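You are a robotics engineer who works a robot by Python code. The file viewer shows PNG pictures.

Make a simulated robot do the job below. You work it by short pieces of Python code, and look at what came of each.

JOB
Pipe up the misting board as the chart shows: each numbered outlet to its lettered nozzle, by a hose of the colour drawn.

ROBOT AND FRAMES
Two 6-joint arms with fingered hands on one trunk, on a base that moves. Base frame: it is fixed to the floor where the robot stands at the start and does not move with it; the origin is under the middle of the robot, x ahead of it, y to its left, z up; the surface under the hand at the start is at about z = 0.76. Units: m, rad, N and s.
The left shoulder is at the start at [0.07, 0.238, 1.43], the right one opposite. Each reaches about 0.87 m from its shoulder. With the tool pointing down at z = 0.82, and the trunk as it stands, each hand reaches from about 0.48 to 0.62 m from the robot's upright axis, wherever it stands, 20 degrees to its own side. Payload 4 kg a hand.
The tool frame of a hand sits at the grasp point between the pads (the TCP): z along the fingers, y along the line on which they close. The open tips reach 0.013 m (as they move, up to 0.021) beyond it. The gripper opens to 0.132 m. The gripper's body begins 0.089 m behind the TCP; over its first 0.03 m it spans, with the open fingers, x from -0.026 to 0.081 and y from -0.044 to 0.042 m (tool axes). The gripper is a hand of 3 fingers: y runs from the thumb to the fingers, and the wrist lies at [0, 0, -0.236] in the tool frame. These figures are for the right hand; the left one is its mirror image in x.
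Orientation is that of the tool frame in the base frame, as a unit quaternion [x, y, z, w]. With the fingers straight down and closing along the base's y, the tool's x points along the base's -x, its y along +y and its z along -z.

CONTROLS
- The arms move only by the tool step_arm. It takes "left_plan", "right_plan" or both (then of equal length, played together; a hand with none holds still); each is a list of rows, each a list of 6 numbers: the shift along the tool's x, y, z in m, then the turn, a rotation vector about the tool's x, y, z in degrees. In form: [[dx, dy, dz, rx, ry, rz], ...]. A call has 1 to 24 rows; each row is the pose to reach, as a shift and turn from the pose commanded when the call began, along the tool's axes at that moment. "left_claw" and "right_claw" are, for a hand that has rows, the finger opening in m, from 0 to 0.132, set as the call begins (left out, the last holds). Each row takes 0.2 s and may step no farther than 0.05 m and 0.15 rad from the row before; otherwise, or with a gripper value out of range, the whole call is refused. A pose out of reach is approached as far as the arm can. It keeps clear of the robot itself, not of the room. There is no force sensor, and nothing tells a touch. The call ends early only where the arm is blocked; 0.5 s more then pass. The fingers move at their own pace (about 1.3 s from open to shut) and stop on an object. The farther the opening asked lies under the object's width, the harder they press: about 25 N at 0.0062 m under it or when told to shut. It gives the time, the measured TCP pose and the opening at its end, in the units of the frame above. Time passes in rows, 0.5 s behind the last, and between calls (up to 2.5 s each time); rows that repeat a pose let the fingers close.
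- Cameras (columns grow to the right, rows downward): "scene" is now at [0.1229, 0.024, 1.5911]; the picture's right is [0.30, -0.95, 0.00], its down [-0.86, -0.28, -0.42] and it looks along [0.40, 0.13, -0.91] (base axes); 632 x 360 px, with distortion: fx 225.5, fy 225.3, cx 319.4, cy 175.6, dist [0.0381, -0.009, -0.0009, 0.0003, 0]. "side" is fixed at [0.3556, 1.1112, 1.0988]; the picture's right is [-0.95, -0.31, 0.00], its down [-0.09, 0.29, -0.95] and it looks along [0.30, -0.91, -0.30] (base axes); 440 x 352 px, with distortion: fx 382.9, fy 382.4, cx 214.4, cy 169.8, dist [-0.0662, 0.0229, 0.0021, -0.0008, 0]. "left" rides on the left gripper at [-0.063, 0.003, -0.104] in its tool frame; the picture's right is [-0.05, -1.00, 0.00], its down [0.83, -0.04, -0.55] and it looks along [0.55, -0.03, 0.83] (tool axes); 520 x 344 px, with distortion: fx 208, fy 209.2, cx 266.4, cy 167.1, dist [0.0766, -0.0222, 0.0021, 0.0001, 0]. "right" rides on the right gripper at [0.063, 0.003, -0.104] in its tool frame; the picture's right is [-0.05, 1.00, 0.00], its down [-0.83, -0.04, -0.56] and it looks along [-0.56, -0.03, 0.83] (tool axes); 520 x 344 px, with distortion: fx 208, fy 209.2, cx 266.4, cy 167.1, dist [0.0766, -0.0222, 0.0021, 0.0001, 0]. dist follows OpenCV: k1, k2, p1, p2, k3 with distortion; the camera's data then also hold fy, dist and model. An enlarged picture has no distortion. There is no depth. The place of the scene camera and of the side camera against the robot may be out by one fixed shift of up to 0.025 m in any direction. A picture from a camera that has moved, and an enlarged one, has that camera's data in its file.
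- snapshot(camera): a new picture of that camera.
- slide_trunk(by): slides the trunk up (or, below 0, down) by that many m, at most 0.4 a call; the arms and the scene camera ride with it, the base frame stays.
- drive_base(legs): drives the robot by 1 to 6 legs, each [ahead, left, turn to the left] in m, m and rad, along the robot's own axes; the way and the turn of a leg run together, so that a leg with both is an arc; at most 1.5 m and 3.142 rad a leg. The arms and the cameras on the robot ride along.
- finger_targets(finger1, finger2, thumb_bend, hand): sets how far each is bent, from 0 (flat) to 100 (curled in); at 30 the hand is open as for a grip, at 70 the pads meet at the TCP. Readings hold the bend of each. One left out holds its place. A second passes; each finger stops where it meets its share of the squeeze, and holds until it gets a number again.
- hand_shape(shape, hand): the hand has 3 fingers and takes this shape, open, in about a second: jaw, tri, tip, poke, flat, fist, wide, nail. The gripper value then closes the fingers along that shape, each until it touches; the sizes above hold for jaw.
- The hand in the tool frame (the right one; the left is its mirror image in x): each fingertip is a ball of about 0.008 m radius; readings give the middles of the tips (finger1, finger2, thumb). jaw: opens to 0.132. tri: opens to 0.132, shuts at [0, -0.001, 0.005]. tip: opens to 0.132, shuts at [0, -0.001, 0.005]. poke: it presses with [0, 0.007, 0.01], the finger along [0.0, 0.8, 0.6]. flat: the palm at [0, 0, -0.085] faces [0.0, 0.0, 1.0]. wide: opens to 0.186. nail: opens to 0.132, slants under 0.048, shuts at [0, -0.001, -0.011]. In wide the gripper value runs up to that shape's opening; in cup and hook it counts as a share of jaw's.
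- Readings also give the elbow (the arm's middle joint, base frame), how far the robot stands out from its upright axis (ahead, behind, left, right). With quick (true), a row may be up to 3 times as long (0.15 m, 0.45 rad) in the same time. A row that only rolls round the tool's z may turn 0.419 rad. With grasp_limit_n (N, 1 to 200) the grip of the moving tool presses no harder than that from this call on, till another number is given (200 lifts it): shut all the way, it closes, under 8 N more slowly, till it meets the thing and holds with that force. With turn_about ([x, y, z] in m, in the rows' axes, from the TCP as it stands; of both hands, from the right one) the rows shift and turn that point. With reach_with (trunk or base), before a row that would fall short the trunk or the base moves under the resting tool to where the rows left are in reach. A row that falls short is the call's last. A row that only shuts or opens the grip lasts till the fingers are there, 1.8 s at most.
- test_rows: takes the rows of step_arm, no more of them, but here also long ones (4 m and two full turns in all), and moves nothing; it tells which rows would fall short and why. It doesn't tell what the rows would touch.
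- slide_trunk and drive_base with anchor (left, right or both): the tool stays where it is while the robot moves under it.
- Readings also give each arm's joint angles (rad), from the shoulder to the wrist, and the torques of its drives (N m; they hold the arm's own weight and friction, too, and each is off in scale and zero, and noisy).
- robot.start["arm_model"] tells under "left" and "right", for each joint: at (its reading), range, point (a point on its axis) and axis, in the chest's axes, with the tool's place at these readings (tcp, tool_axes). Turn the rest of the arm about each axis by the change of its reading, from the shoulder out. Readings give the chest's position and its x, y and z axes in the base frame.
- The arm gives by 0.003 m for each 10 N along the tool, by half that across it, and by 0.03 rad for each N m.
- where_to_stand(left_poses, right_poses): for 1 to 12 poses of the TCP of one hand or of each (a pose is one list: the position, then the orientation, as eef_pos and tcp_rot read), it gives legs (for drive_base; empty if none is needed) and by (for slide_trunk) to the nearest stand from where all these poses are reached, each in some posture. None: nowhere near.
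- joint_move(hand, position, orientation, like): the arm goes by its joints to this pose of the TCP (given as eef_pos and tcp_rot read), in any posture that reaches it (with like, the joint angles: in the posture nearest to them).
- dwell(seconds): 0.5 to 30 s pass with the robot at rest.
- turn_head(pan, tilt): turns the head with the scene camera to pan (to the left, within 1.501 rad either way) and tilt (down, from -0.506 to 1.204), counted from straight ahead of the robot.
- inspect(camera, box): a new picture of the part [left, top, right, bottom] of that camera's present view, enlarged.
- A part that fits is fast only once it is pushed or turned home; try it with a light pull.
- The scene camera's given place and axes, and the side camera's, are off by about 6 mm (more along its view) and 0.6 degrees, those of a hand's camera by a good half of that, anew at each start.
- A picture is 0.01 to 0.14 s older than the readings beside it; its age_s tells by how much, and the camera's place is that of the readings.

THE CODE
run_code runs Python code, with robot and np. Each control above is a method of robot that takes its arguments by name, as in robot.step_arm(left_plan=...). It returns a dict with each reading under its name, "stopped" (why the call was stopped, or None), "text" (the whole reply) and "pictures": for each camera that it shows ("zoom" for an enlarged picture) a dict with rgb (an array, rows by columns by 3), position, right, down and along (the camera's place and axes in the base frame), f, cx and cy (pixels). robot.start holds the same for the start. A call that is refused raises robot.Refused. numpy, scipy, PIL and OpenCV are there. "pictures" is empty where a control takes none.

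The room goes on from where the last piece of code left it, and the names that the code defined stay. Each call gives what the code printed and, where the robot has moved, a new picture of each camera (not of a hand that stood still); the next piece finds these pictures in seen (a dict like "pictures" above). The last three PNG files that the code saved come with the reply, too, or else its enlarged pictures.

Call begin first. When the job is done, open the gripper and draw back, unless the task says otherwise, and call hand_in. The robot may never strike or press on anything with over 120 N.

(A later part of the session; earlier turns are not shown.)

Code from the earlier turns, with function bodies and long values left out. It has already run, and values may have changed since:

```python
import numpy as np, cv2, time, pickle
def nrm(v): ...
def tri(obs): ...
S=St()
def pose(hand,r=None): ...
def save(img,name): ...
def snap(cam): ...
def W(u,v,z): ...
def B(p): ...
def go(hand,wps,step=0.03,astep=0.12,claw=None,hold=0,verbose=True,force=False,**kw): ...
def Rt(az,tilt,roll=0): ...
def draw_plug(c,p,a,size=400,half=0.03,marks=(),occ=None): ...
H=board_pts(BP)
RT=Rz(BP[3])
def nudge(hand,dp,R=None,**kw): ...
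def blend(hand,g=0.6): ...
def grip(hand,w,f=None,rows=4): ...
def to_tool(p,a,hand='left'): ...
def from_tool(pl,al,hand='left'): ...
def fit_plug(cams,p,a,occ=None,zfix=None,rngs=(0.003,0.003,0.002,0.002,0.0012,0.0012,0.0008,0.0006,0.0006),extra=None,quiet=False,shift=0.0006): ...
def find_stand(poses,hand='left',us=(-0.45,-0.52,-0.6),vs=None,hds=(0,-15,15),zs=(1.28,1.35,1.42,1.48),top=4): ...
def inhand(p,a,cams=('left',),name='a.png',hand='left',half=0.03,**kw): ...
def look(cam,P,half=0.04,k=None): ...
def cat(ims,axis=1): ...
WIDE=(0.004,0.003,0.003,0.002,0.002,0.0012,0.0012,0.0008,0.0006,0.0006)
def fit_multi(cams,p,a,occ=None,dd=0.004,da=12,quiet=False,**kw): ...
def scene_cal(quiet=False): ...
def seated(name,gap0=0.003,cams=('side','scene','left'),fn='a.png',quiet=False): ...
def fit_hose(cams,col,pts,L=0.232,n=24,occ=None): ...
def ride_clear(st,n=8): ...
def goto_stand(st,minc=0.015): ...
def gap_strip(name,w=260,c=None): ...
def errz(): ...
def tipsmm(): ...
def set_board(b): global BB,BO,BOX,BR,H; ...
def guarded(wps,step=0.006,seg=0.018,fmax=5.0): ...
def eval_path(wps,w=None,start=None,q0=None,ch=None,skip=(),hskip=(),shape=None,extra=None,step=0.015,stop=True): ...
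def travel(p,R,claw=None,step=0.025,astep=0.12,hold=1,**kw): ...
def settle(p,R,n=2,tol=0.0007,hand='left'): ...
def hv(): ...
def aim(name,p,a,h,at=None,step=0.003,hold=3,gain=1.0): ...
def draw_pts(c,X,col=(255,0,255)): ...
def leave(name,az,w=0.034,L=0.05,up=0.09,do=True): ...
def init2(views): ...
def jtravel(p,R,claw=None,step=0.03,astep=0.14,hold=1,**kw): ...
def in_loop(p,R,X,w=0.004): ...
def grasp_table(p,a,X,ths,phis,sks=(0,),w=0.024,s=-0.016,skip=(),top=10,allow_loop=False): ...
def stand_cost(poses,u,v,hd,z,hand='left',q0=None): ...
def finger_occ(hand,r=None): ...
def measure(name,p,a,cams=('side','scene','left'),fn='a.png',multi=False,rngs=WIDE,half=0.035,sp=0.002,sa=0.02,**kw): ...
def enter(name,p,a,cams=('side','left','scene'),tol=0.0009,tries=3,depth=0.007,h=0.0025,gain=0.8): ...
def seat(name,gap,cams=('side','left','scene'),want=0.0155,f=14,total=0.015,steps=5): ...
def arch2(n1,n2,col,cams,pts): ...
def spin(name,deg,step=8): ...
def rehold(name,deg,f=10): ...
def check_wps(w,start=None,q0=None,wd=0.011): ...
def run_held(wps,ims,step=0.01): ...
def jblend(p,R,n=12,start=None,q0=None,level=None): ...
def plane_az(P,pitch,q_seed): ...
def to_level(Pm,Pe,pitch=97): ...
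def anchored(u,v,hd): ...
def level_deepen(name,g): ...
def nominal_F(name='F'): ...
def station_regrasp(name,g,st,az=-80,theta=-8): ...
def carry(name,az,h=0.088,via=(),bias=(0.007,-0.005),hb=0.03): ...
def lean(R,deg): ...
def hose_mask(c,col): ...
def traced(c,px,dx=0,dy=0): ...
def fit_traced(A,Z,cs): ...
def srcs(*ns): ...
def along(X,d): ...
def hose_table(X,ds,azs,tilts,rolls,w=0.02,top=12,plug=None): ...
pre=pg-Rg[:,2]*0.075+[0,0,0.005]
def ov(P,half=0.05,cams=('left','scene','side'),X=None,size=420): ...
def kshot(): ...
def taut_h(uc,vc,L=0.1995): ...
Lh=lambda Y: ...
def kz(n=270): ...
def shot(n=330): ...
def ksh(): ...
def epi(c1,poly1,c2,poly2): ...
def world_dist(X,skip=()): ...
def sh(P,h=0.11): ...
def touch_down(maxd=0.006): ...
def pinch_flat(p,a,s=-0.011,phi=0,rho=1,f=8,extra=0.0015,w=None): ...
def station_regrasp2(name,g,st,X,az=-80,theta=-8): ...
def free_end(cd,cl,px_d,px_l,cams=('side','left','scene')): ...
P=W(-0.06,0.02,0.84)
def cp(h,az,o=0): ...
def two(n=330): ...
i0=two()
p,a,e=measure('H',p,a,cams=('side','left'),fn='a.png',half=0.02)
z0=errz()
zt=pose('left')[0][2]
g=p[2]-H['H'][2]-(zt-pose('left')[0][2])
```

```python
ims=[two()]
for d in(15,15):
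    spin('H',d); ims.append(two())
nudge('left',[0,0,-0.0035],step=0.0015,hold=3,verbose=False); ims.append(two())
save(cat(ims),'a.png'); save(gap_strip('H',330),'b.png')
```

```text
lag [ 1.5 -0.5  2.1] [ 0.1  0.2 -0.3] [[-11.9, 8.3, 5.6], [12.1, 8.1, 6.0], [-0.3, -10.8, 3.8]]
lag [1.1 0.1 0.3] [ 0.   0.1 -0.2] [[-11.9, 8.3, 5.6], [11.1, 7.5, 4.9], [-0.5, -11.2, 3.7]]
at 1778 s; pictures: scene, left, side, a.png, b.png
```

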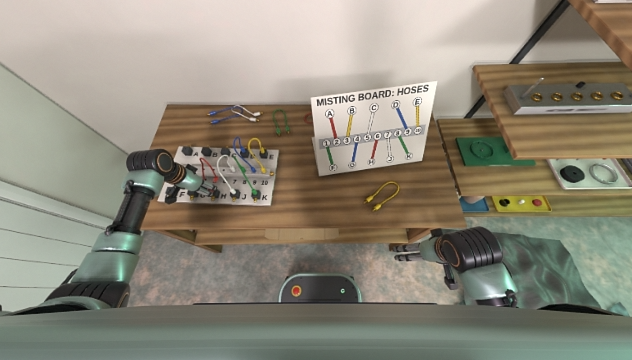

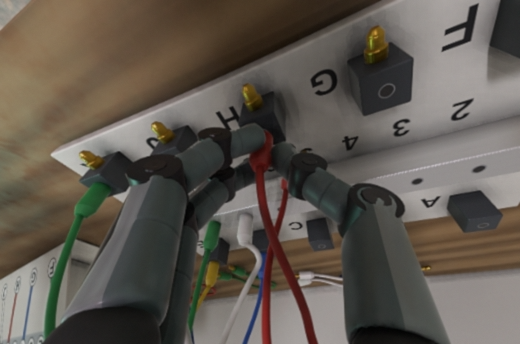

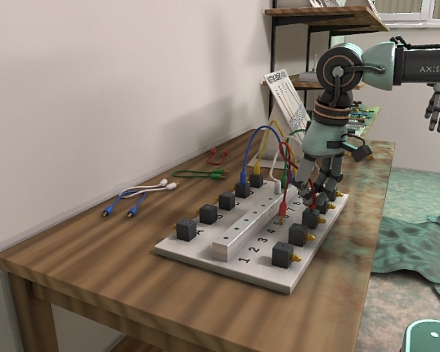

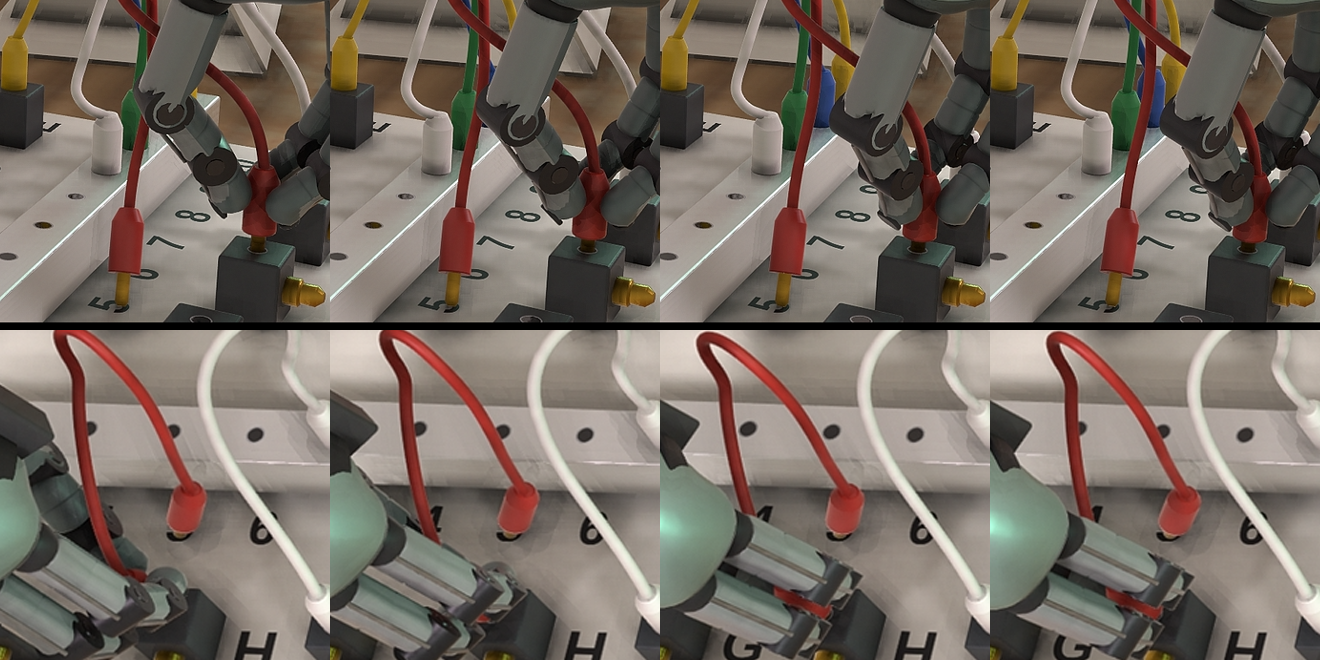

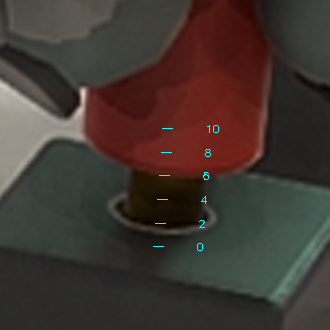

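```python
seat('H',0.006,total=0.018,steps=6); save(two(),'a.png')
```

```text
tips above top [22.  25.5 24. ] lag 3.2
grip 0.004 [70.0, 70.0, 68.0] [[-12.4, 8.2, 4.0], [11.1, 7.5, 4.9], [-0.2, -10.0, 3.3]]
  down -0.8 mm  F [ 0.7 -0.6 -4.3] [[-12.4, 8.2, 4.0], [11.1, 7.5, 4.9], [-0.2, -10.0, 3.3]]
  down 3.2 mm  F [ 2.6 -1.5 -8.8] [[-12.4, 8.2, 4.0], [11.1, 7.5, 4.9], [-0.2, -10.0, 3.3]]
  down 6.3 mm  F [ 2.4 -1.7 -7.8] [[-12.4, 8.2, 4.0], [11.1, 7.5, 4.9], [-0.2, -10.0, 3.3]]
  down 7.6 mm  F [-0.9 -1.5 -8.7] [[-12.4, 8.2, 4.0], [11.1, 7.5, 4.9], [-0.2, -10.0, 3.3]]
  down 8.1 mm  F [  2.4  -2.  -14.1] [[-12.4, 8.2, 4.0], [11.1, 7.5, 4.9], [-0.2, -10.0, 3.3]]
  down 8.8 mm  F [  1.7  -2.5 -19.2] [[-12.4, 8.2, 4.0], [12.0, 6.8, 5.3], [-0.2, -10.0, 3.3]]
lag 12.1 tips above top [12.8 16.3 15.5]
at 1786 s; pictures: scene, left, side, b.png, a.png
```

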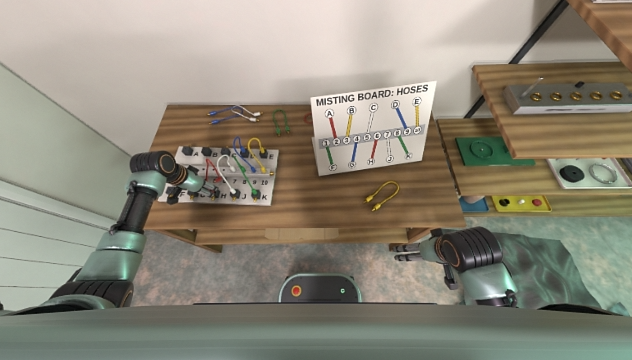

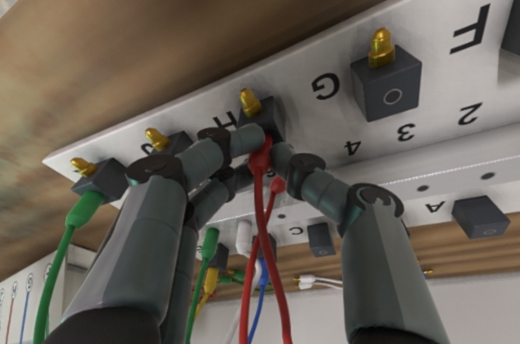

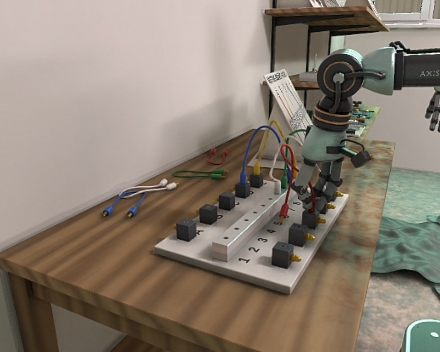

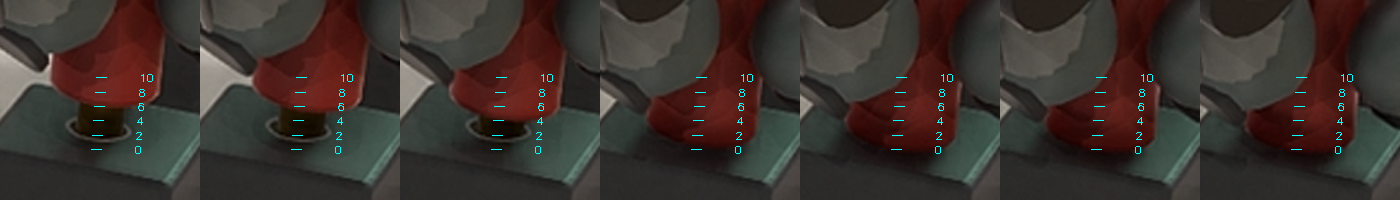

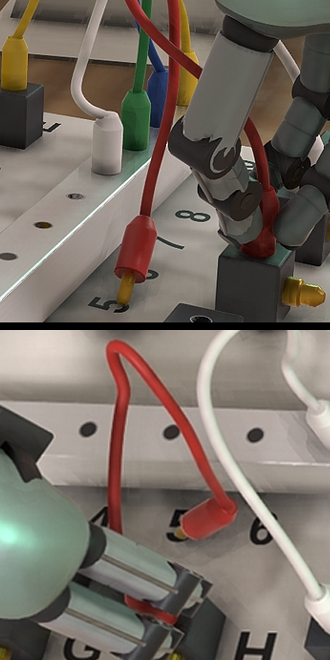

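```python
w=leave('H',-206,w=0.03,L=0.05,up=0.11)
travel(W(-0.14,0.13,0.95),lean(Rt(-170,0),15))
cd=look('side',P,0.085); cs_=look('scene',P,0.085)
save(cat([cd['rgb'],cs_['rgb'],gap_strip('H',350)]),'a.png')
```

```text
grip 0.0316 [61.0, 61.0, 60.0] [[-12.3, 23.1, 4.7], [12.6, 23.5, 4.8], [0.4, -24.0, 4.3]]
leave clear 16.4 hoses 38.1 qc 0.0
lag 0.0016589066194996115
lag 0.0017863681342631915
route try 0 clear 98.5 hoses 90.9 qc 0.00 [-0.32  1.14  0.    1.82  1.02 -1.11 -1.14]
left B [-0.1401  0.1293  0.951 ] err mm [-0.1 -0.7  1. ] deg [ 0.18  0.12 -0.08] w 0.0316 q [-0.33  1.16  0.    1.84  1.02 -1.1  -1.12]
at 1798 s; pictures: scene, left, side, a.png
```

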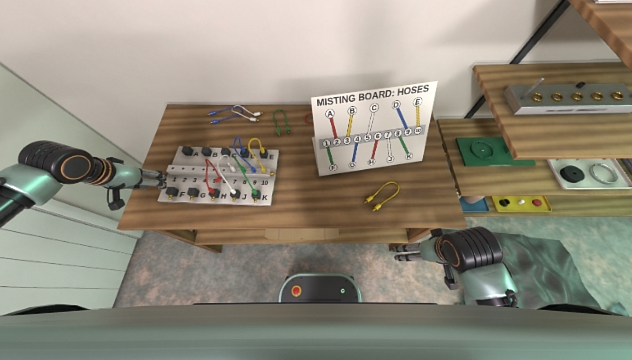

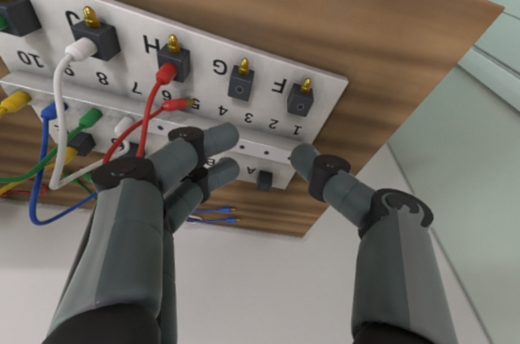

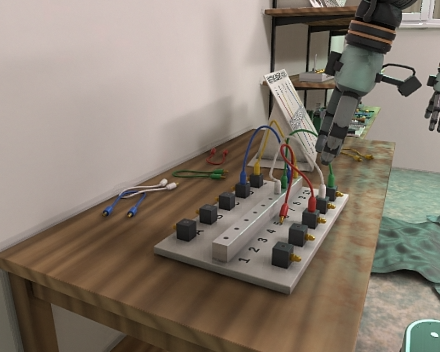

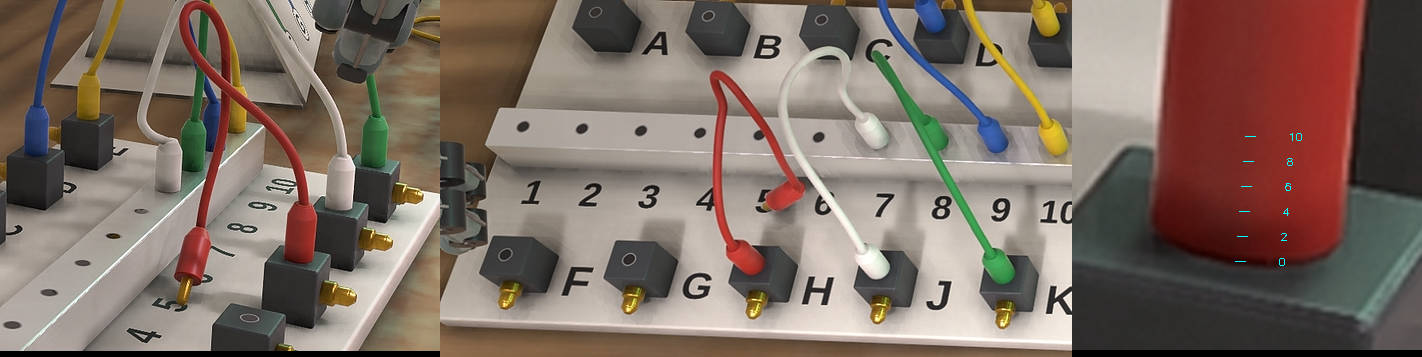

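```python
p,a=init2([(cd,(183,303),(201,229)),(cs_,(763-440,207),(801-440,188))]); oc=finger_occ('left')
cs=[look(k,p-a*0.006,0.03) for k in('side','scene','left')]
p,a=fit_multi(cs,p,a,occ=oc,dd=0.002,da=8,shift=0.0008); im=cat([draw_plug(c_,p,a,330,occ=oc) for c_ in S.fc])
A=H['H']+[0,0,0.028]; Z=p-a*0.028
pts=[A]+[tri([(cd,q1),(cs_,(q2[0]-440,q2[1]))])[0] for q1,q2 in[((262,122),(717,175)),((190,52),(721,100)),((200,5),(718,73)),((227,90),(762,128))]]+[Z]
X=fit_hose([cd,cs_],'red',pts,L=0.24,occ=finger_occ('left')); HOSES['cur']=X; print(np.round(B(X[::4]),3).tolist(),B(Z))
save(cat([im,cat([draw_pts(c,X) for c in(cd,cs_)])],0),'a.png')
T=grasp_table(p,a,X,range(-45,61,15),range(-180,180,20),(-20,0,20),top=14)
```

```text
score 8.7 plug B [-0.0497  0.0293  0.7858] axis [-0.029  0.761 -0.649] inl [(66, 69), (55, 64), (50, 70)] shift [[-0.2, 0.2], [-0.5, -1.1]]
[[-0.102, 0.024, 0.834], [-0.097, 0.023, 0.854], [-0.084, 0.022, 0.87], [-0.066, 0.02, 0.881], [-0.049, 0.018, 0.893], [-0.037, 0.015, 0.909], [-0.043, 0.001, 0.918], [-0.052, -0.006, 0.901], [-0.054, -0.005, 0.88], [-0.054, -0.002, 0.86], [-0.053, 0.002, 0.839], [-0.05, 0.007, 0.819]] [-0.0489  0.008   0.8039]
0 th -30 phi 160 skew -20 clear 1.6 own -12.3 others -19.7 loop 0 z [ 0.3   0.31 -0.9 ] y [-0.47 -0.77 -0.43]
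1 th -15 phi 160 skew -20 clear 1.6 own -20.0 others -26.7 loop 0 z [ 0.09  0.43 -0.9 ] y [-0.39 -0.81 -0.43]
at 1798 s; pictures: a.png
```

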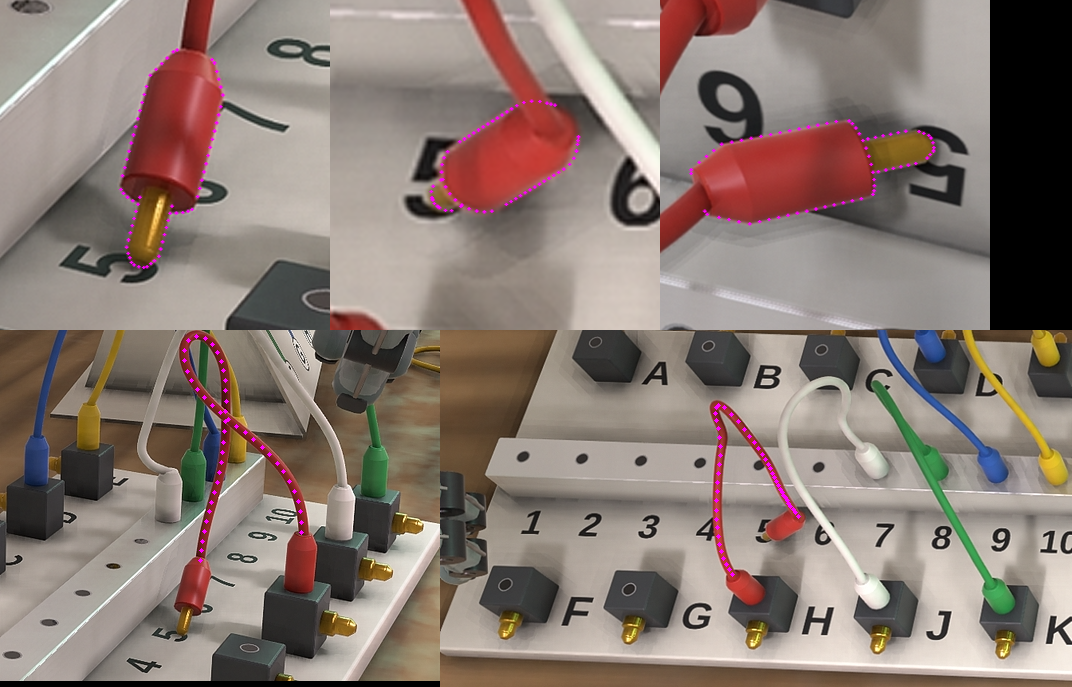

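```python
T=hose_table(X,(0.018,0.020,0.022,0.025,0.028),range(-125,-64,10),(65,70,75,80,85),range(-20,21,10),w=0.016,top=16)
print([ (np.round(c,3).tolist(),np.round(h,3).tolist()) for c,h in BOX[:3]])
```

```text
0 d 0.028 az -125 tilt 75 roll 0 mz -1 my 1 clear 6.3 own 11.8 others 13.2
1 d 0.028 az -115 tilt 75 roll 0 mz -1 my -2 clear 6.2 own 12.6 others 17.4
2 d 0.025 az -95 tilt 75 roll 10 mz -3 my 4 clear 6.4 own 9.6 others 26.8
3 d 0.025 az -105 tilt 75 roll 10 mz -2 my 6 clear 6.5 own 8.8 others 23.4
4 d 0.028 az -105 tilt 75 roll 0 mz -1 my -4 clear 6.2 own 13.5 others 22.1
5 d 0.025 az -115 tilt 75 roll 10 mz -1 my 8 clear 6.7 own 7.9 others 19.2
6 d 0.028 az -95 tilt 75 roll 10 mz -2 my 4 clear 7.2 own 10.9 others 27.0
7 d 0.028 az -105 tilt 75 roll 10 mz -1 my 6 clear 9.3 own 10.1 others 23.3
8 d 0.028 az -95 tilt 80 roll 10 mz 3 my 4 clear 6.6 own 10.7 others 27.9
9 d 0.028 az -125 tilt 80 roll 0 mz 4 my 1 clear 5.7 own 11.7 others 13.6
10 d 0.025 az -95 tilt 80 roll 10 mz 2 my 4 clear 4.4 own 9.5 others 27.8
11 d 0.028 az -115 tilt 75 roll 10 mz -1 my 8 clear 9.6 own 9.2 others 19.2
12 d 0.028 az -95 tilt 75 roll 0 mz -2 my -6 clear 6.3 own 9.6 others 25.5
13 d 0.022 az -95 tilt 75 roll 20 mz -3 my 14 clear 5.9 own 8.4 others 28.5
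14 d 0.028 az -125 tilt 70 roll 0 mz -6 my 1 clear 6.8 own 12.1 others 12.9
15 d 0.028 az -125 tilt 75 roll 10 mz -1 my 11 clear 9.7 own 8.4 others 16.0
[([0.0, 0.0, 0.768], [0.119, 0.208, 0.008]), ([0.0, 0.0, 0.79], [0.013, 0.191, 0.016]), ([0.0, -0.198, 0.791], [0.007, 0.008, 0.007])]
at 1798 s; pictures: none, as the robot has not moved
```

```python
m,t,rest=along(X,0.0245); Rg=Rt(-93,75,9); pg=m-Rg@[0,0,0.0035]
print(B(m),Rg.T@t,clearance(pg,Rg,0.016))
pe=H['6']+[0,0,0.068]; Re=Rt(-93,88,5)
poses=[(pg-Rg[:,2]*0.06,Rg),(pg,Rg),(pe,Re),(pe-[0,0,0.015],Re)]
st=find_stand(poses,us=(-0.5,-0.55,-0.62),vs=(-0.2,-0.1,0,0.1,0.2),hds=(0,-20),zs=(1.28,1.34,1.40),top=8)
print(S.r.keys() if False else robot.start['arm_model']['left'])
```

```text
[-0.051   0.0048  0.8281] [-0.9977  0.043  -0.0529] (np.float64(0.0057367023053769995), 16)
0.71 0.0 (-0.55, -0.2, -20.0, 1.28) [ 0.21  0.66  0.    0.65  2.15 -1.81 -0.62]
0.72 0.0 (-0.5, -0.1, 0.0, 1.28) [ 0.35  0.19  0.    0.88  1.67 -1.73 -0.42]
0.78 0.26 (-0.5, -0.2, 0.0, 1.28) [ 0.48  0.34  0.    0.6   1.71 -1.88 -0.56]
0.81 0.0 (-0.5, -0.2, -20.0, 1.28) [-0.07  0.72  0.    0.97  2.32 -1.68 -0.6 ]
0.91 0.0 (-0.55, -0.1, -20.0, 1.28) [ 0.12  0.54  0.    0.97  2.11 -1.58 -0.48]
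0.96 0.0 (-0.5, -0.1, -20.0, 1.34) [ 0.06  0.47  0.    0.85  2.07 -1.61 -0.66]
1.01 0.0 (-0.5, -0.1, -20.0, 1.28) [-0.09  0.57  0.    1.2   2.2  -1.48 -0.48]
1.06 0.19 (-0.55, -0.1, -20.0, 1.34) [ 0.36  0.45  0.    0.44  1.94 -1.72 -0.77]
{'at': [-0.21433, 1.07774, 0.0, 1.91916, 1.03795, -1.52804, 1.8764], 'range': [[-1.15192, 2.96706], [-0.40143, 2.56563], [0.0, 0.0], [0.03491, 2.51327], [-2.86234, 2.86234], [-2.00713, 2.00713], [-3.00197, 3.00197]], 'point': [[0.0676, 0.1665, 0.0007], [0.0676, 0.2363, 0.0008], [0.058, 0.321, -0.0436], [0.0648, 0.5188, -0.1535], [0.1682, 0.5132, -0.1728], [0.3726, 0.4487, -0.1816], [0.3727, 0.4488, -0.2366]], 'axis': [[0.0, -1.0, -0.001], [0.9775, 0.0002, -0.2111], [0.0, 0.0, 0.0], [-0.186, -0.4724, -0.8615], [-0.9529, 0.3006, 0.0409], [-0.3009, -0.9536, -0.0017], [-0.0023, -0.001, 1.0]], 'slides': [False, False, False, False, False, False, False], 'tcp': [0.3732, 0.449, -0.4179], 'tool_axes': [[-1.0, 0.0001, -0.0023], [0.0001, 1.0, 0.001], [0.0023, 0.001, -1.0]]}
at 1798 s; pictures: none, as the robot has not moved
```

```python
st=(-0.53,-0.10,-14,1.29); print(stand_cost(poses,*st))
travel(W(-0.10,0.02,1.08),Rt(-100,10),claw=0.016)
print(ride_clear(st)); goto_stand(st)
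pre=pg-Rg[:,2]*0.075+[0,0,0.008]
jtravel(pre,Rg,claw=0.016); scene_cal()
go('left',(pg-Rg[:,2]*0.03,Rg),step=0.01,hold=2); print(settle(pg-Rg[:,2]*0.03,Rg,n=1))
save(ov(m,0.04,X=X),'a.png')
```

```text
(1.4335883383151852e-06, [array([-0.0013,  0.6026,  0.    ,  1.1814,  1.9509, -1.5238, -0.4733]), array([ 0.0104,  0.4753,  0.    ,  1.2263,  1.827 , -1.4686, -0.4336]), array([ 0.1675,  0.4403,  0.    ,  1.0178,  1.9837, -1.6043, -0.4199]), array([ 0.1985,  0.4217,  0.    ,  0.9314,  1.9586, -1.6272, -0.4735])])
Traceback (most recent call last):
  File "code311", line 2, in <module>
    travel(W(-0.10,0.02,1.08),Rt(-100,10),claw=0.016)
    ~~~~~~^^^^^^^^^^^^^^^^^^^^^^^^^^^^^^^^^^^^^^^^^^^
MoveErr: goal unreachable 0.0103 [ 0.3151  0.7514  0.      1.8242  1.0372 -2.0071  0.1217]
at 1798 s; pictures: none, as the robot has not moved
```

```python
travel(W(-0.13,0.0,1.07),lean(Rt(-90,15),25),claw=0.016)
print(ride_clear(st)); goto_stand(st)
pre=pg-Rg[:,2]*0.075+[0,0,0.008]
jtravel(pre,Rg,claw=0.016); scene_cal()
go('left',(pg-Rg[:,2]*0.03,Rg),step=0.01,hold=2); print(settle(pg-Rg[:,2]*0.03,Rg,n=1))
save(ov(m,0.04,X=X),'a.png')
```

```text
Traceback (most recent call last):
  File "code312", line 1, in <module>
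    travel(W(-0.13,0.0,1.07),lean(Rt(-90,15),25),claw=0.016)
    ~~~~~~^^^^^^^^^^^^^^^^^^^^^^^^^^^^^^^^^^^^^^^^^^^^^^^^^^
MoveErr: goal unreachable 0.0159 [-0.3766  1.5711  0.      2.1737  1.3083 -0.8115  0.6034]
at 1798 s; pictures: none, as the robot has not moved
```

```python
print(ride_clear(st)); goto_stand(st)
pre=pg-Rg[:,2]*0.075+[0,0,0.008]
jtravel(pre,Rg,claw=0.016); scene_cal()
go('left',(pg-Rg[:,2]*0.03,Rg),step=0.01,hold=2); print(settle(pg-Rg[:,2]*0.03,Rg,n=1))
save(ov(m,0.04,X=X),'a.png')
```

```text
[np.float64(0.04297096000334293), np.float64(0.01436140498900537)]
base B [-0.5299 -0.0969] hd -13.78
chest z 1.2894
jroute try 8 clear 21.4 hoses 47.8 qc 0.00 [ 0.01  0.63  0.    1.19  1.98 -1.54 -0.46]
left B [-0.0458  0.0786  0.8567] err mm [ 1.2 -1.9  0.3] deg [-0.04 -0.16 -0.04] w 0.0157 q [ 0.    0.64  0.    1.2   1.98 -1.53 -0.45]
holes ['1', '2', '3', '4', '6', 'A', 'B', 'C', 'F', 'G'] rms 0.06 d [ 3.9 -7.8  7.9] [ 0.16 -0.21  0.18]
left B [-0.0479  0.0357  0.8362] err mm [ 1.5 -1.4 -0.5] deg [ 0.08 -0.27 -0.05] w 0.0157 q [ 0.02  0.53  0.    1.21  1.87 -1.49 -0.44]
[-1.5199 -0.9432  0.9538]
at 1808 s; pictures: scene, right, left, side, a.png
```

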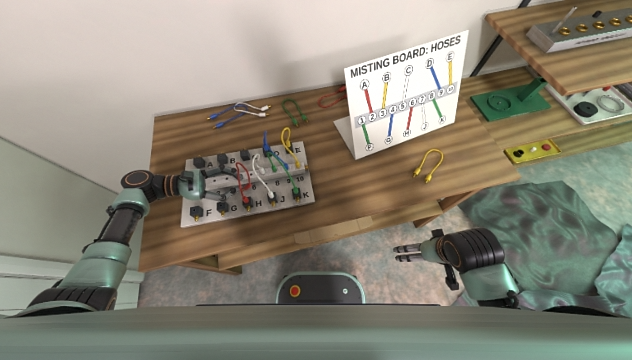

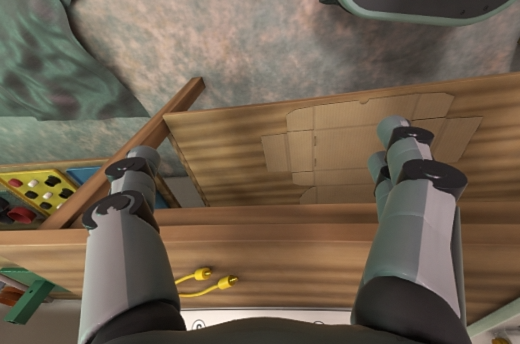

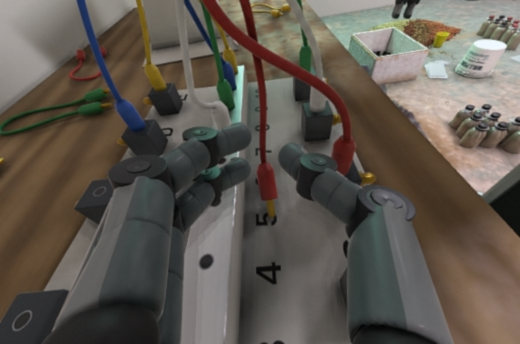

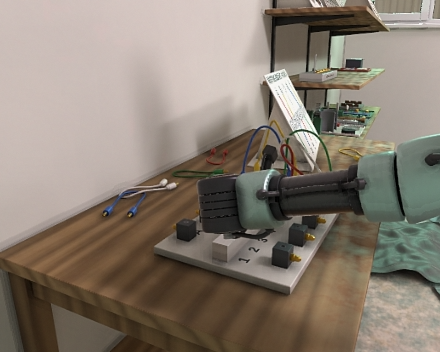

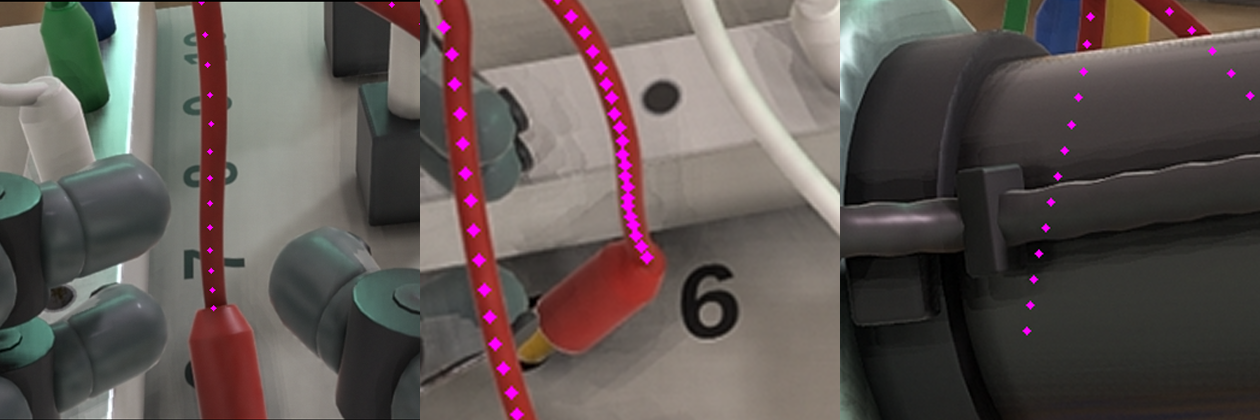

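```python
e=S.cmd['left'][0]-pose('left')[0]
go('left',(pg+e,Rg),step=0.006,hold=3); print(settle(pg,Rg,n=1))
i0=ov(m,0.035,cams=('left','scene'),size=330)
grip('left',0.0025,f=5,rows=7)
i1=ov(m,0.035,cams=('left','scene'),size=330)
nudge('left',RT@np.array([-0.002,0.003,0.02]),step=0.004,hold=3); print(tipsmm())
i2=ov(m+[0,0,0.008],0.04,cams=('left','scene'),size=330)
save(cat([cat([i0,i1]),i2],0),'a.png')
```

```text
left B [-0.0498  0.0087  0.8285] err mm [ 0.7 -1.6  0. ] deg [-0.1  -0.1  -0.09] w 0.0157 q [ 0.02  0.47  0.    1.22  1.81 -1.47 -0.43]
[ 0.5941 -0.1052 -0.4816]
grip 0.0 [70.0, 71.0, 70.0] [[-12.0, 6.9, 5.6], [11.4, 4.8, 6.4], [0.8, -10.1, 5.1]]
left B [-0.0531  0.0121  0.8476] err mm [ 0.3 -0.8 -1.3] deg [ 0.02 -0.23  0.  ] w 0.0 q [-0.01  0.5   0.    1.31  1.85 -1.45 -0.37]
[[-12.0, 6.9, 5.6], [11.4, 4.8, 6.4], [-0.6, -9.4, 4.4]]
at 1815 s; pictures: scene, left, side, a.png
```

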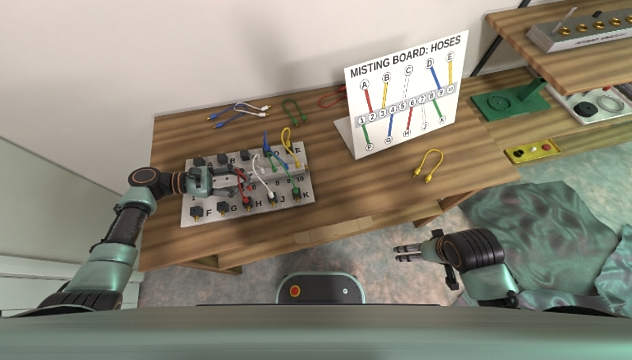

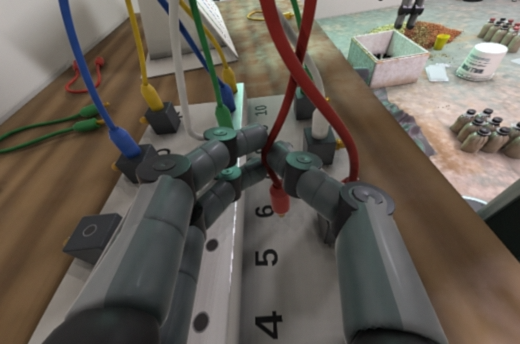

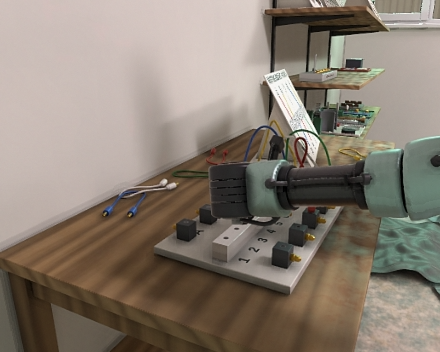

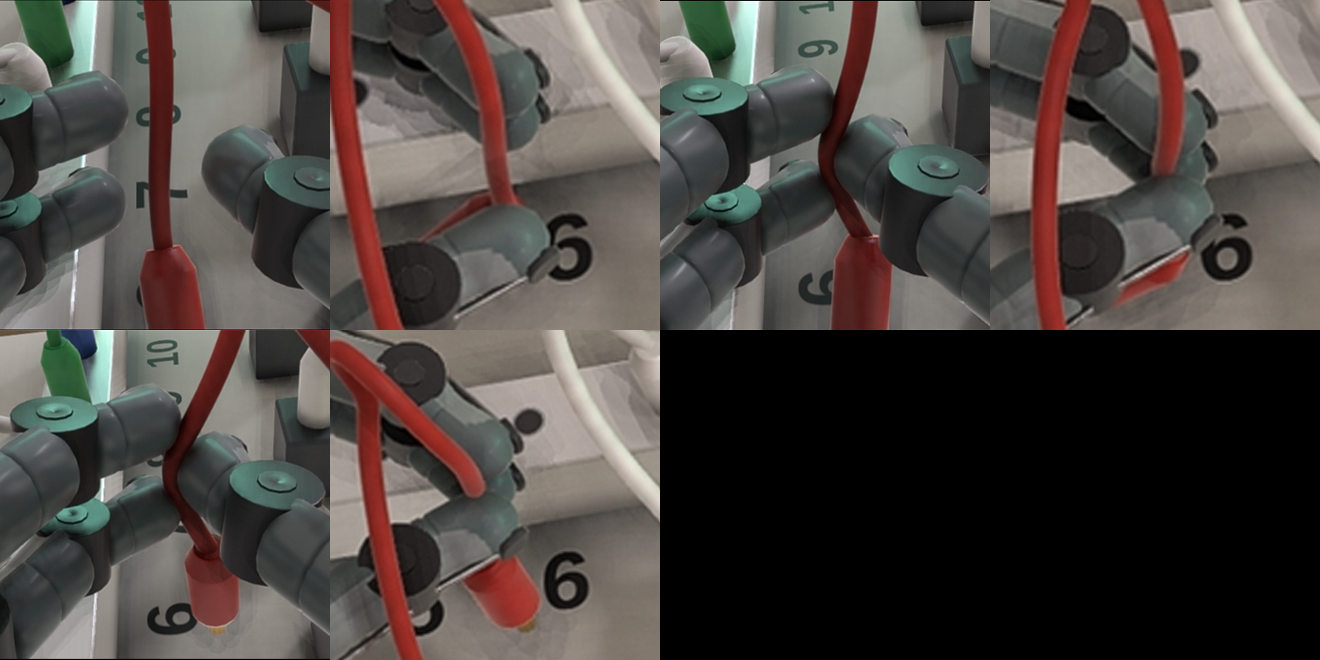

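```python
p0,R0=S.cmd['left']
w=[(p0+RT@np.array([0.002,0.0,0.03]),Rt(-93,80,12)),(W(-0.035,0.008,0.882),Rt(-93,86,32))]
check_wps(w[1:],start=w[0]); r=eval_path(w,hskip=('cur',)); print(r)
go('left',w,step=0.005,astep=0.04,hold=6); print(tipsmm())
pt=pose('left')[0]
cs=[look(k,pt-[0,0,0.04],0.045) for k in('scene','left')]
save(cat([c['rgb'] for c in cs]),'a.png')
```

```text
clear 35.9 hoses -5.5 qc 0.0 [ 0.09  0.48  0.    1.16  2.   -1.55 -0.83]
{'c': np.float64(0.02588522439737981), 'hc': np.float64(0.027950614050892338), 'qc': 0, 'q': array([ 0.0861,  0.4762,  0.    ,  1.1635,  1.9982, -1.5533, -0.8324]), 'n': 7}
left B [-0.0345  0.008   0.8823] err mm [0.5 0.  0.3] deg [ 0.13  0.17 -0.31] w 0.0 q [ 0.08  0.48  0.    1.19  2.   -1.55 -0.82]
[[-11.7, 6.6, 6.2], [11.4, 4.8, 6.4], [-0.6, -9.4, 4.4]]
at 1820 s; pictures: scene, left, side, a.png
```

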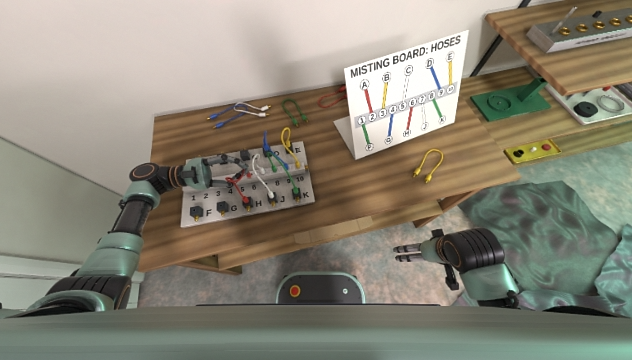

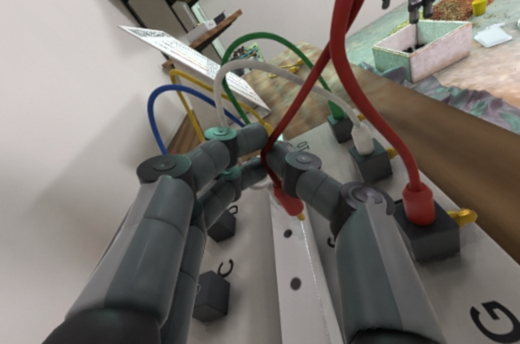

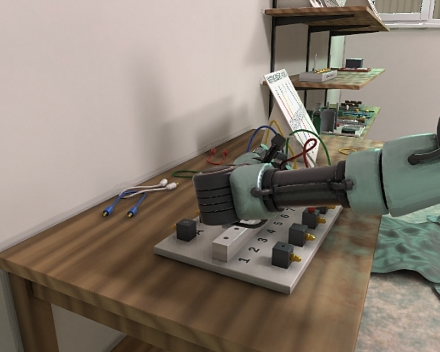

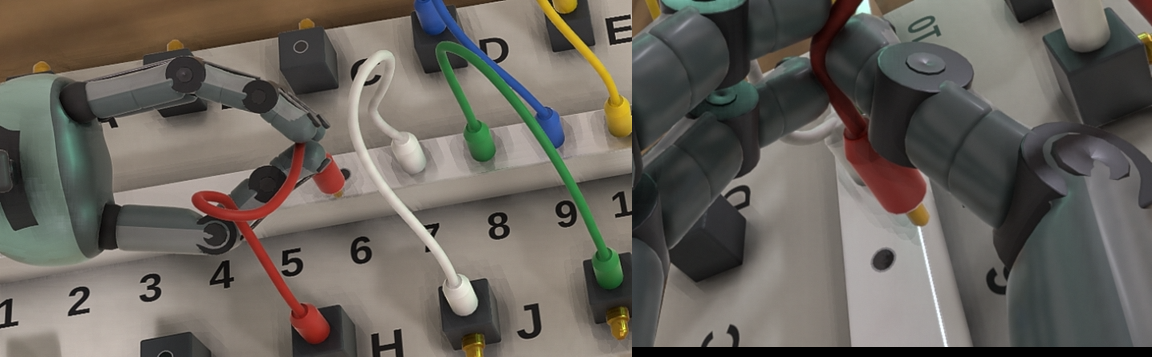

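```python
tp,er=tri([(cs[0],(339,196)),(cs[1],(924-632,224))]); print(B(tp),er)
a=np.array([0,0,-1.]); p=tp-a*0.014; oc=finger_occ('left')
cs=[look(k,p-a*0.004,0.03) for k in('scene','left')]
p,a=fit_plug(cs,p,a,occ=oc,rngs=WIDE,shift=0.0008,extra=lambda P,A:A[:2]/0.01); S.pl,S.al=to_tool(p,a); print('rear in tool',to_tool(p-a*0.028,a))
p0,R0=S.cmd['left']; d=H['6']+[0,0,0.005]-(p+a*0.014)
w=[(p0+[d[0],d[1],0.0],R0),(p0+d,R0),(p0+d-[0,0,0.013],R0)]; print(eval_path(w,hskip=('cur',)))
go('left',w[:2],step=0.004,hold=6,verbose=False)
p,a=from_tool(S.pl,S.al); p,a,e=measure('6',p,a,cams=('scene','left'),fn=None)
for i in range(3):
    p,a=aim('6',p,a,0.0015,gain=1 if i==0 else 0.7); p,a,e=measure('6',p,a,cams=('scene','left'),fn='a.png')
    if np.linalg.norm(e[:2])<0.0007: break
```

```text
[-0.0321  0.003   0.8141] [0.0001, 0.0001]
plug B [-0.0318  0.0029  0.83  ] axis [ 0.007  0.006 -1.   ] inl [(44, 50), (45, 55)] shift [[-0.5, 0.0]]
rear in tool (array([ 0.0217, -0.0102,  0.0068]), array([ 0.8512, -0.5207,  0.0659]))
{'c': np.float64(0.022266936846763348), 'hc': np.float64(0.016007102346935274), 'qc': 0, 'q': array([ 0.185 ,  0.437 ,  0.    ,  0.9926,  1.9425, -1.6036, -0.9004]), 'n': 4}
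tip-hole mm [-0.96 -0.63  6.36] axis [0.008 0.003] vs hand [ 0.5 -0.   1.2] [(43, 53), (36, 57)] [3, 1]
tip-hole mm [ 1.11 -0.09  1.78] axis [0.008 0.01 ] vs hand [-0.9  0.9  1.1] [(39, 52), (36, 51)] [2, 1]
tip-hole mm [-0.07  0.53  2.15] axis [0.009 0.016] vs hand [-0.6  1.1  0.9] [(38, 48), (36, 52)] [2, 1]
at 1824 s; pictures: scene, left, side, a.png
```

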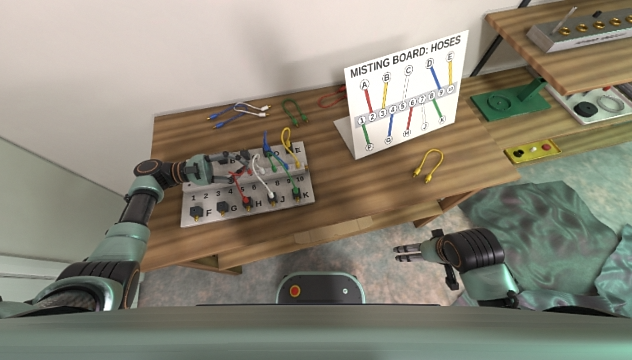

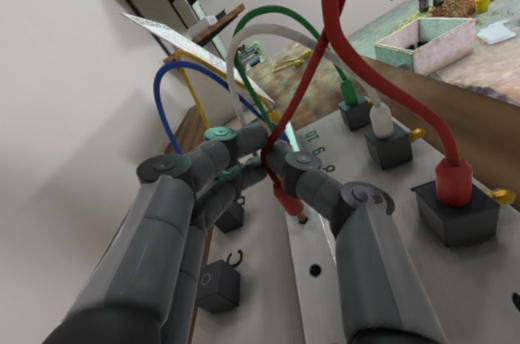

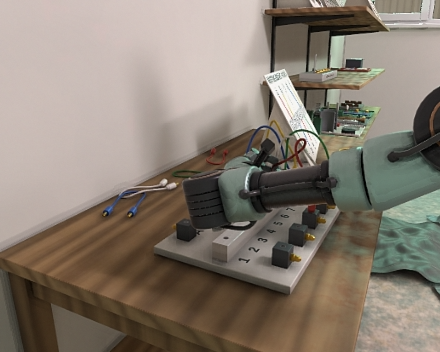

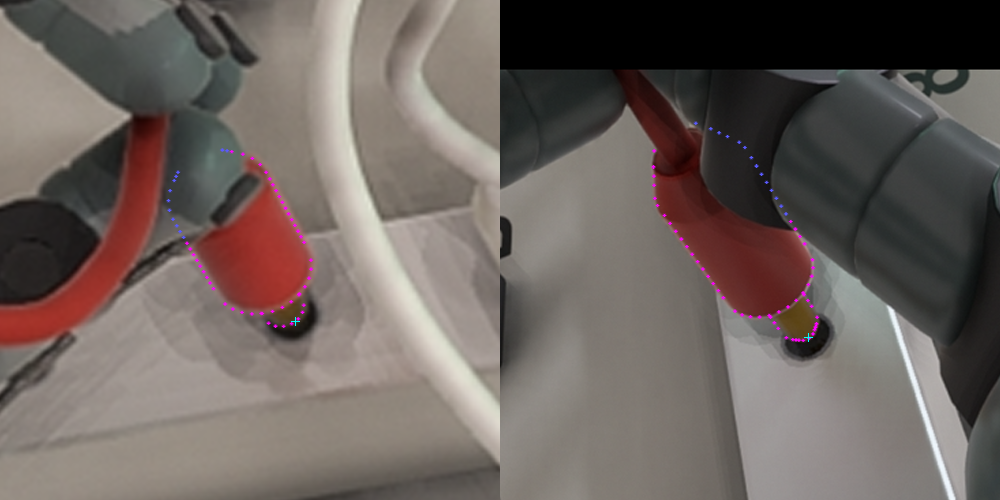

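```python
def feed(name,p,a,e,cams=('scene','left'),n=6,first=0.004):
    r0=to_tool(p-a*0.028,a)[0]
    nudge('left',np.r_[-e[:2]*0.5,-e[2]-first],step=0.0015,hold=3,verbose=False)
    g=0.0105; ims=[]
    for i in range(n):
        g,p,a=seated(name,g,cams=cams,fn=None); ims.append(cat([draw_plug(c_,p,a,260,occ=finger_occ('left')) for c_ in S.fc],0))
        dr=to_tool(p-a*0.028,a)[0]-r0; print('   rear moved in tool',np.round(dr*1000,1),tipsmm())
        if g<0.0072 or np.linalg.norm(dr)>0.006 or i==n-1: break
        nudge('left',np.r_[np.clip(a[:2]*0.035,-0.003,0.003),-0.002],step=0.0015,hold=3,verbose=False)
    save(cat(ims),'a.png'); return g,p,a
g,p,a=feed('6',p,a,e)
```

```text
6 gap mm 11.66 axis [ 0.042  0.005 -0.999] xy [-0.5 -0.4] [(32, 37), (34, 40)]
   rear moved in tool [-1.8  0.3 -0.1] [[-11.7, 6.6, 6.2], [11.4, 4.8, 6.4], [-0.6, -9.4, 4.4]]
6 gap mm 10.64 axis [-0.022  0.011 -1.   ] xy [ 0.4 -0.5] [(28, 40), (31, 37)]
   rear moved in tool [-1.9  0.8  0.9] [[-11.7, 6.6, 6.2], [11.4, 4.8, 6.4], [-0.6, -9.4, 4.4]]
6 gap mm 9.98 axis [-0.021  0.027 -0.999] xy [ 0.5 -1. ] [(31, 37), (28, 41)]
   rear moved in tool [-2.9  3.2  0.5] [[-11.7, 6.6, 6.2], [11.4, 4.8, 6.4], [-0.6, -9.4, 4.4]]
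6 gap mm 7.28 axis [ 0.018 -0.004 -1.   ] xy [-0.2 -0.2] [(34, 40), (32, 37)]
   rear moved in tool [-1.5  2.2  1.6] [[-11.5, 6.7, 6.0], [11.4, 4.8, 6.4], [-0.6, -9.4, 4.4]]
6 gap mm 6.67 axis [ 0.017  0.009 -1.   ] xy [-0.  -0.5] [(32, 39), (31, 33)]
   rear moved in tool [-2.7  1.7  1.3] [[-11.5, 6.7, 6.0], [11.4, 4.8, 6.4], [-0.6, -9.4, 4.4]]
at 1830 s; pictures: scene, left, side, a.png
```

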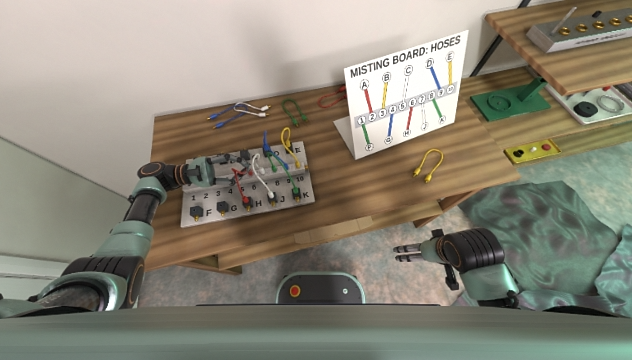

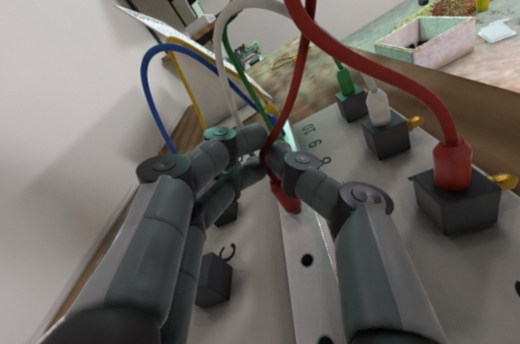

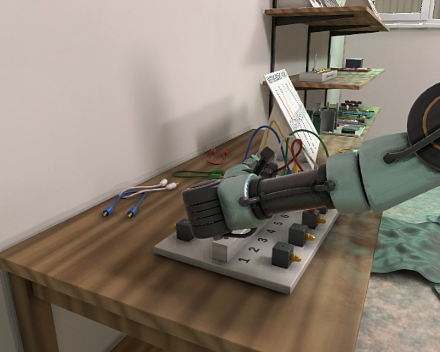

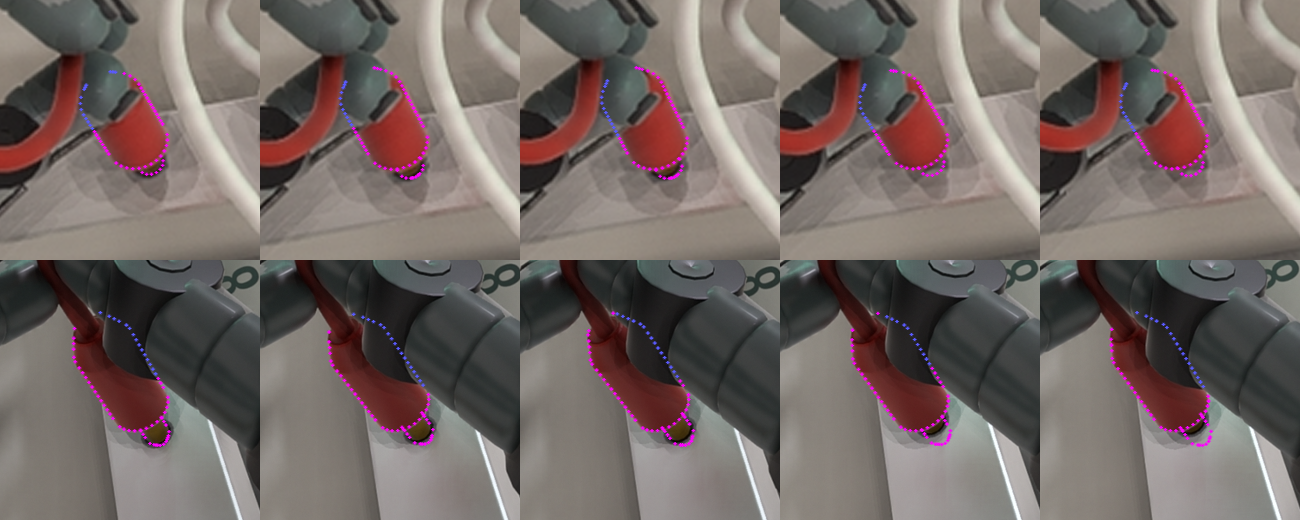

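```python
def hose_release(name):
    nudge('left',[0,0,-0.001],step=0.001,hold=3,verbose=False)
    grip('left',0.008,rows=4); i1=hv(); grip('left',0.02,rows=4); i2=hv()
    blend('left',0.5); p0,R0=S.cmd['left']; back=-nrm(R0[:,2]*[1,1,0])
    print('lag',guarded((p0+back*0.04+[0,0,0.002],R0),step=0.008,seg=0.02)); i3=snap('left')['rgb']
    print('lag',guarded((p0+back*0.085+[0,0,0.012],R0),step=0.01,seg=0.023))
    return cat([i1,i2,i3])
im=hose_release('6')
P=W(-0.05,0.01,0.86)
cs_=look('scene',P,0.08); cl=look('left',P,0.08)
save(im,'a.png'); save(cat([cs_['rgb'],cl['rgb']]),'b.png')
```

```text
grip 0.0095 [67.0, 67.0, 67.0] [[-12.2, 12.4, 4.9], [12.1, 11.5, 4.1], [-0.4, -12.8, 4.4]]
grip 0.0211 [64.0, 64.0, 63.0] [[-11.4, 17.9, 5.4], [12.6, 17.9, 5.2], [0.3, -19.7, 4.3]]
lag 0.00306466435052052
lag 0.0026544549101700436
at 1839 s; pictures: scene, left, side, a.png, b.png
```

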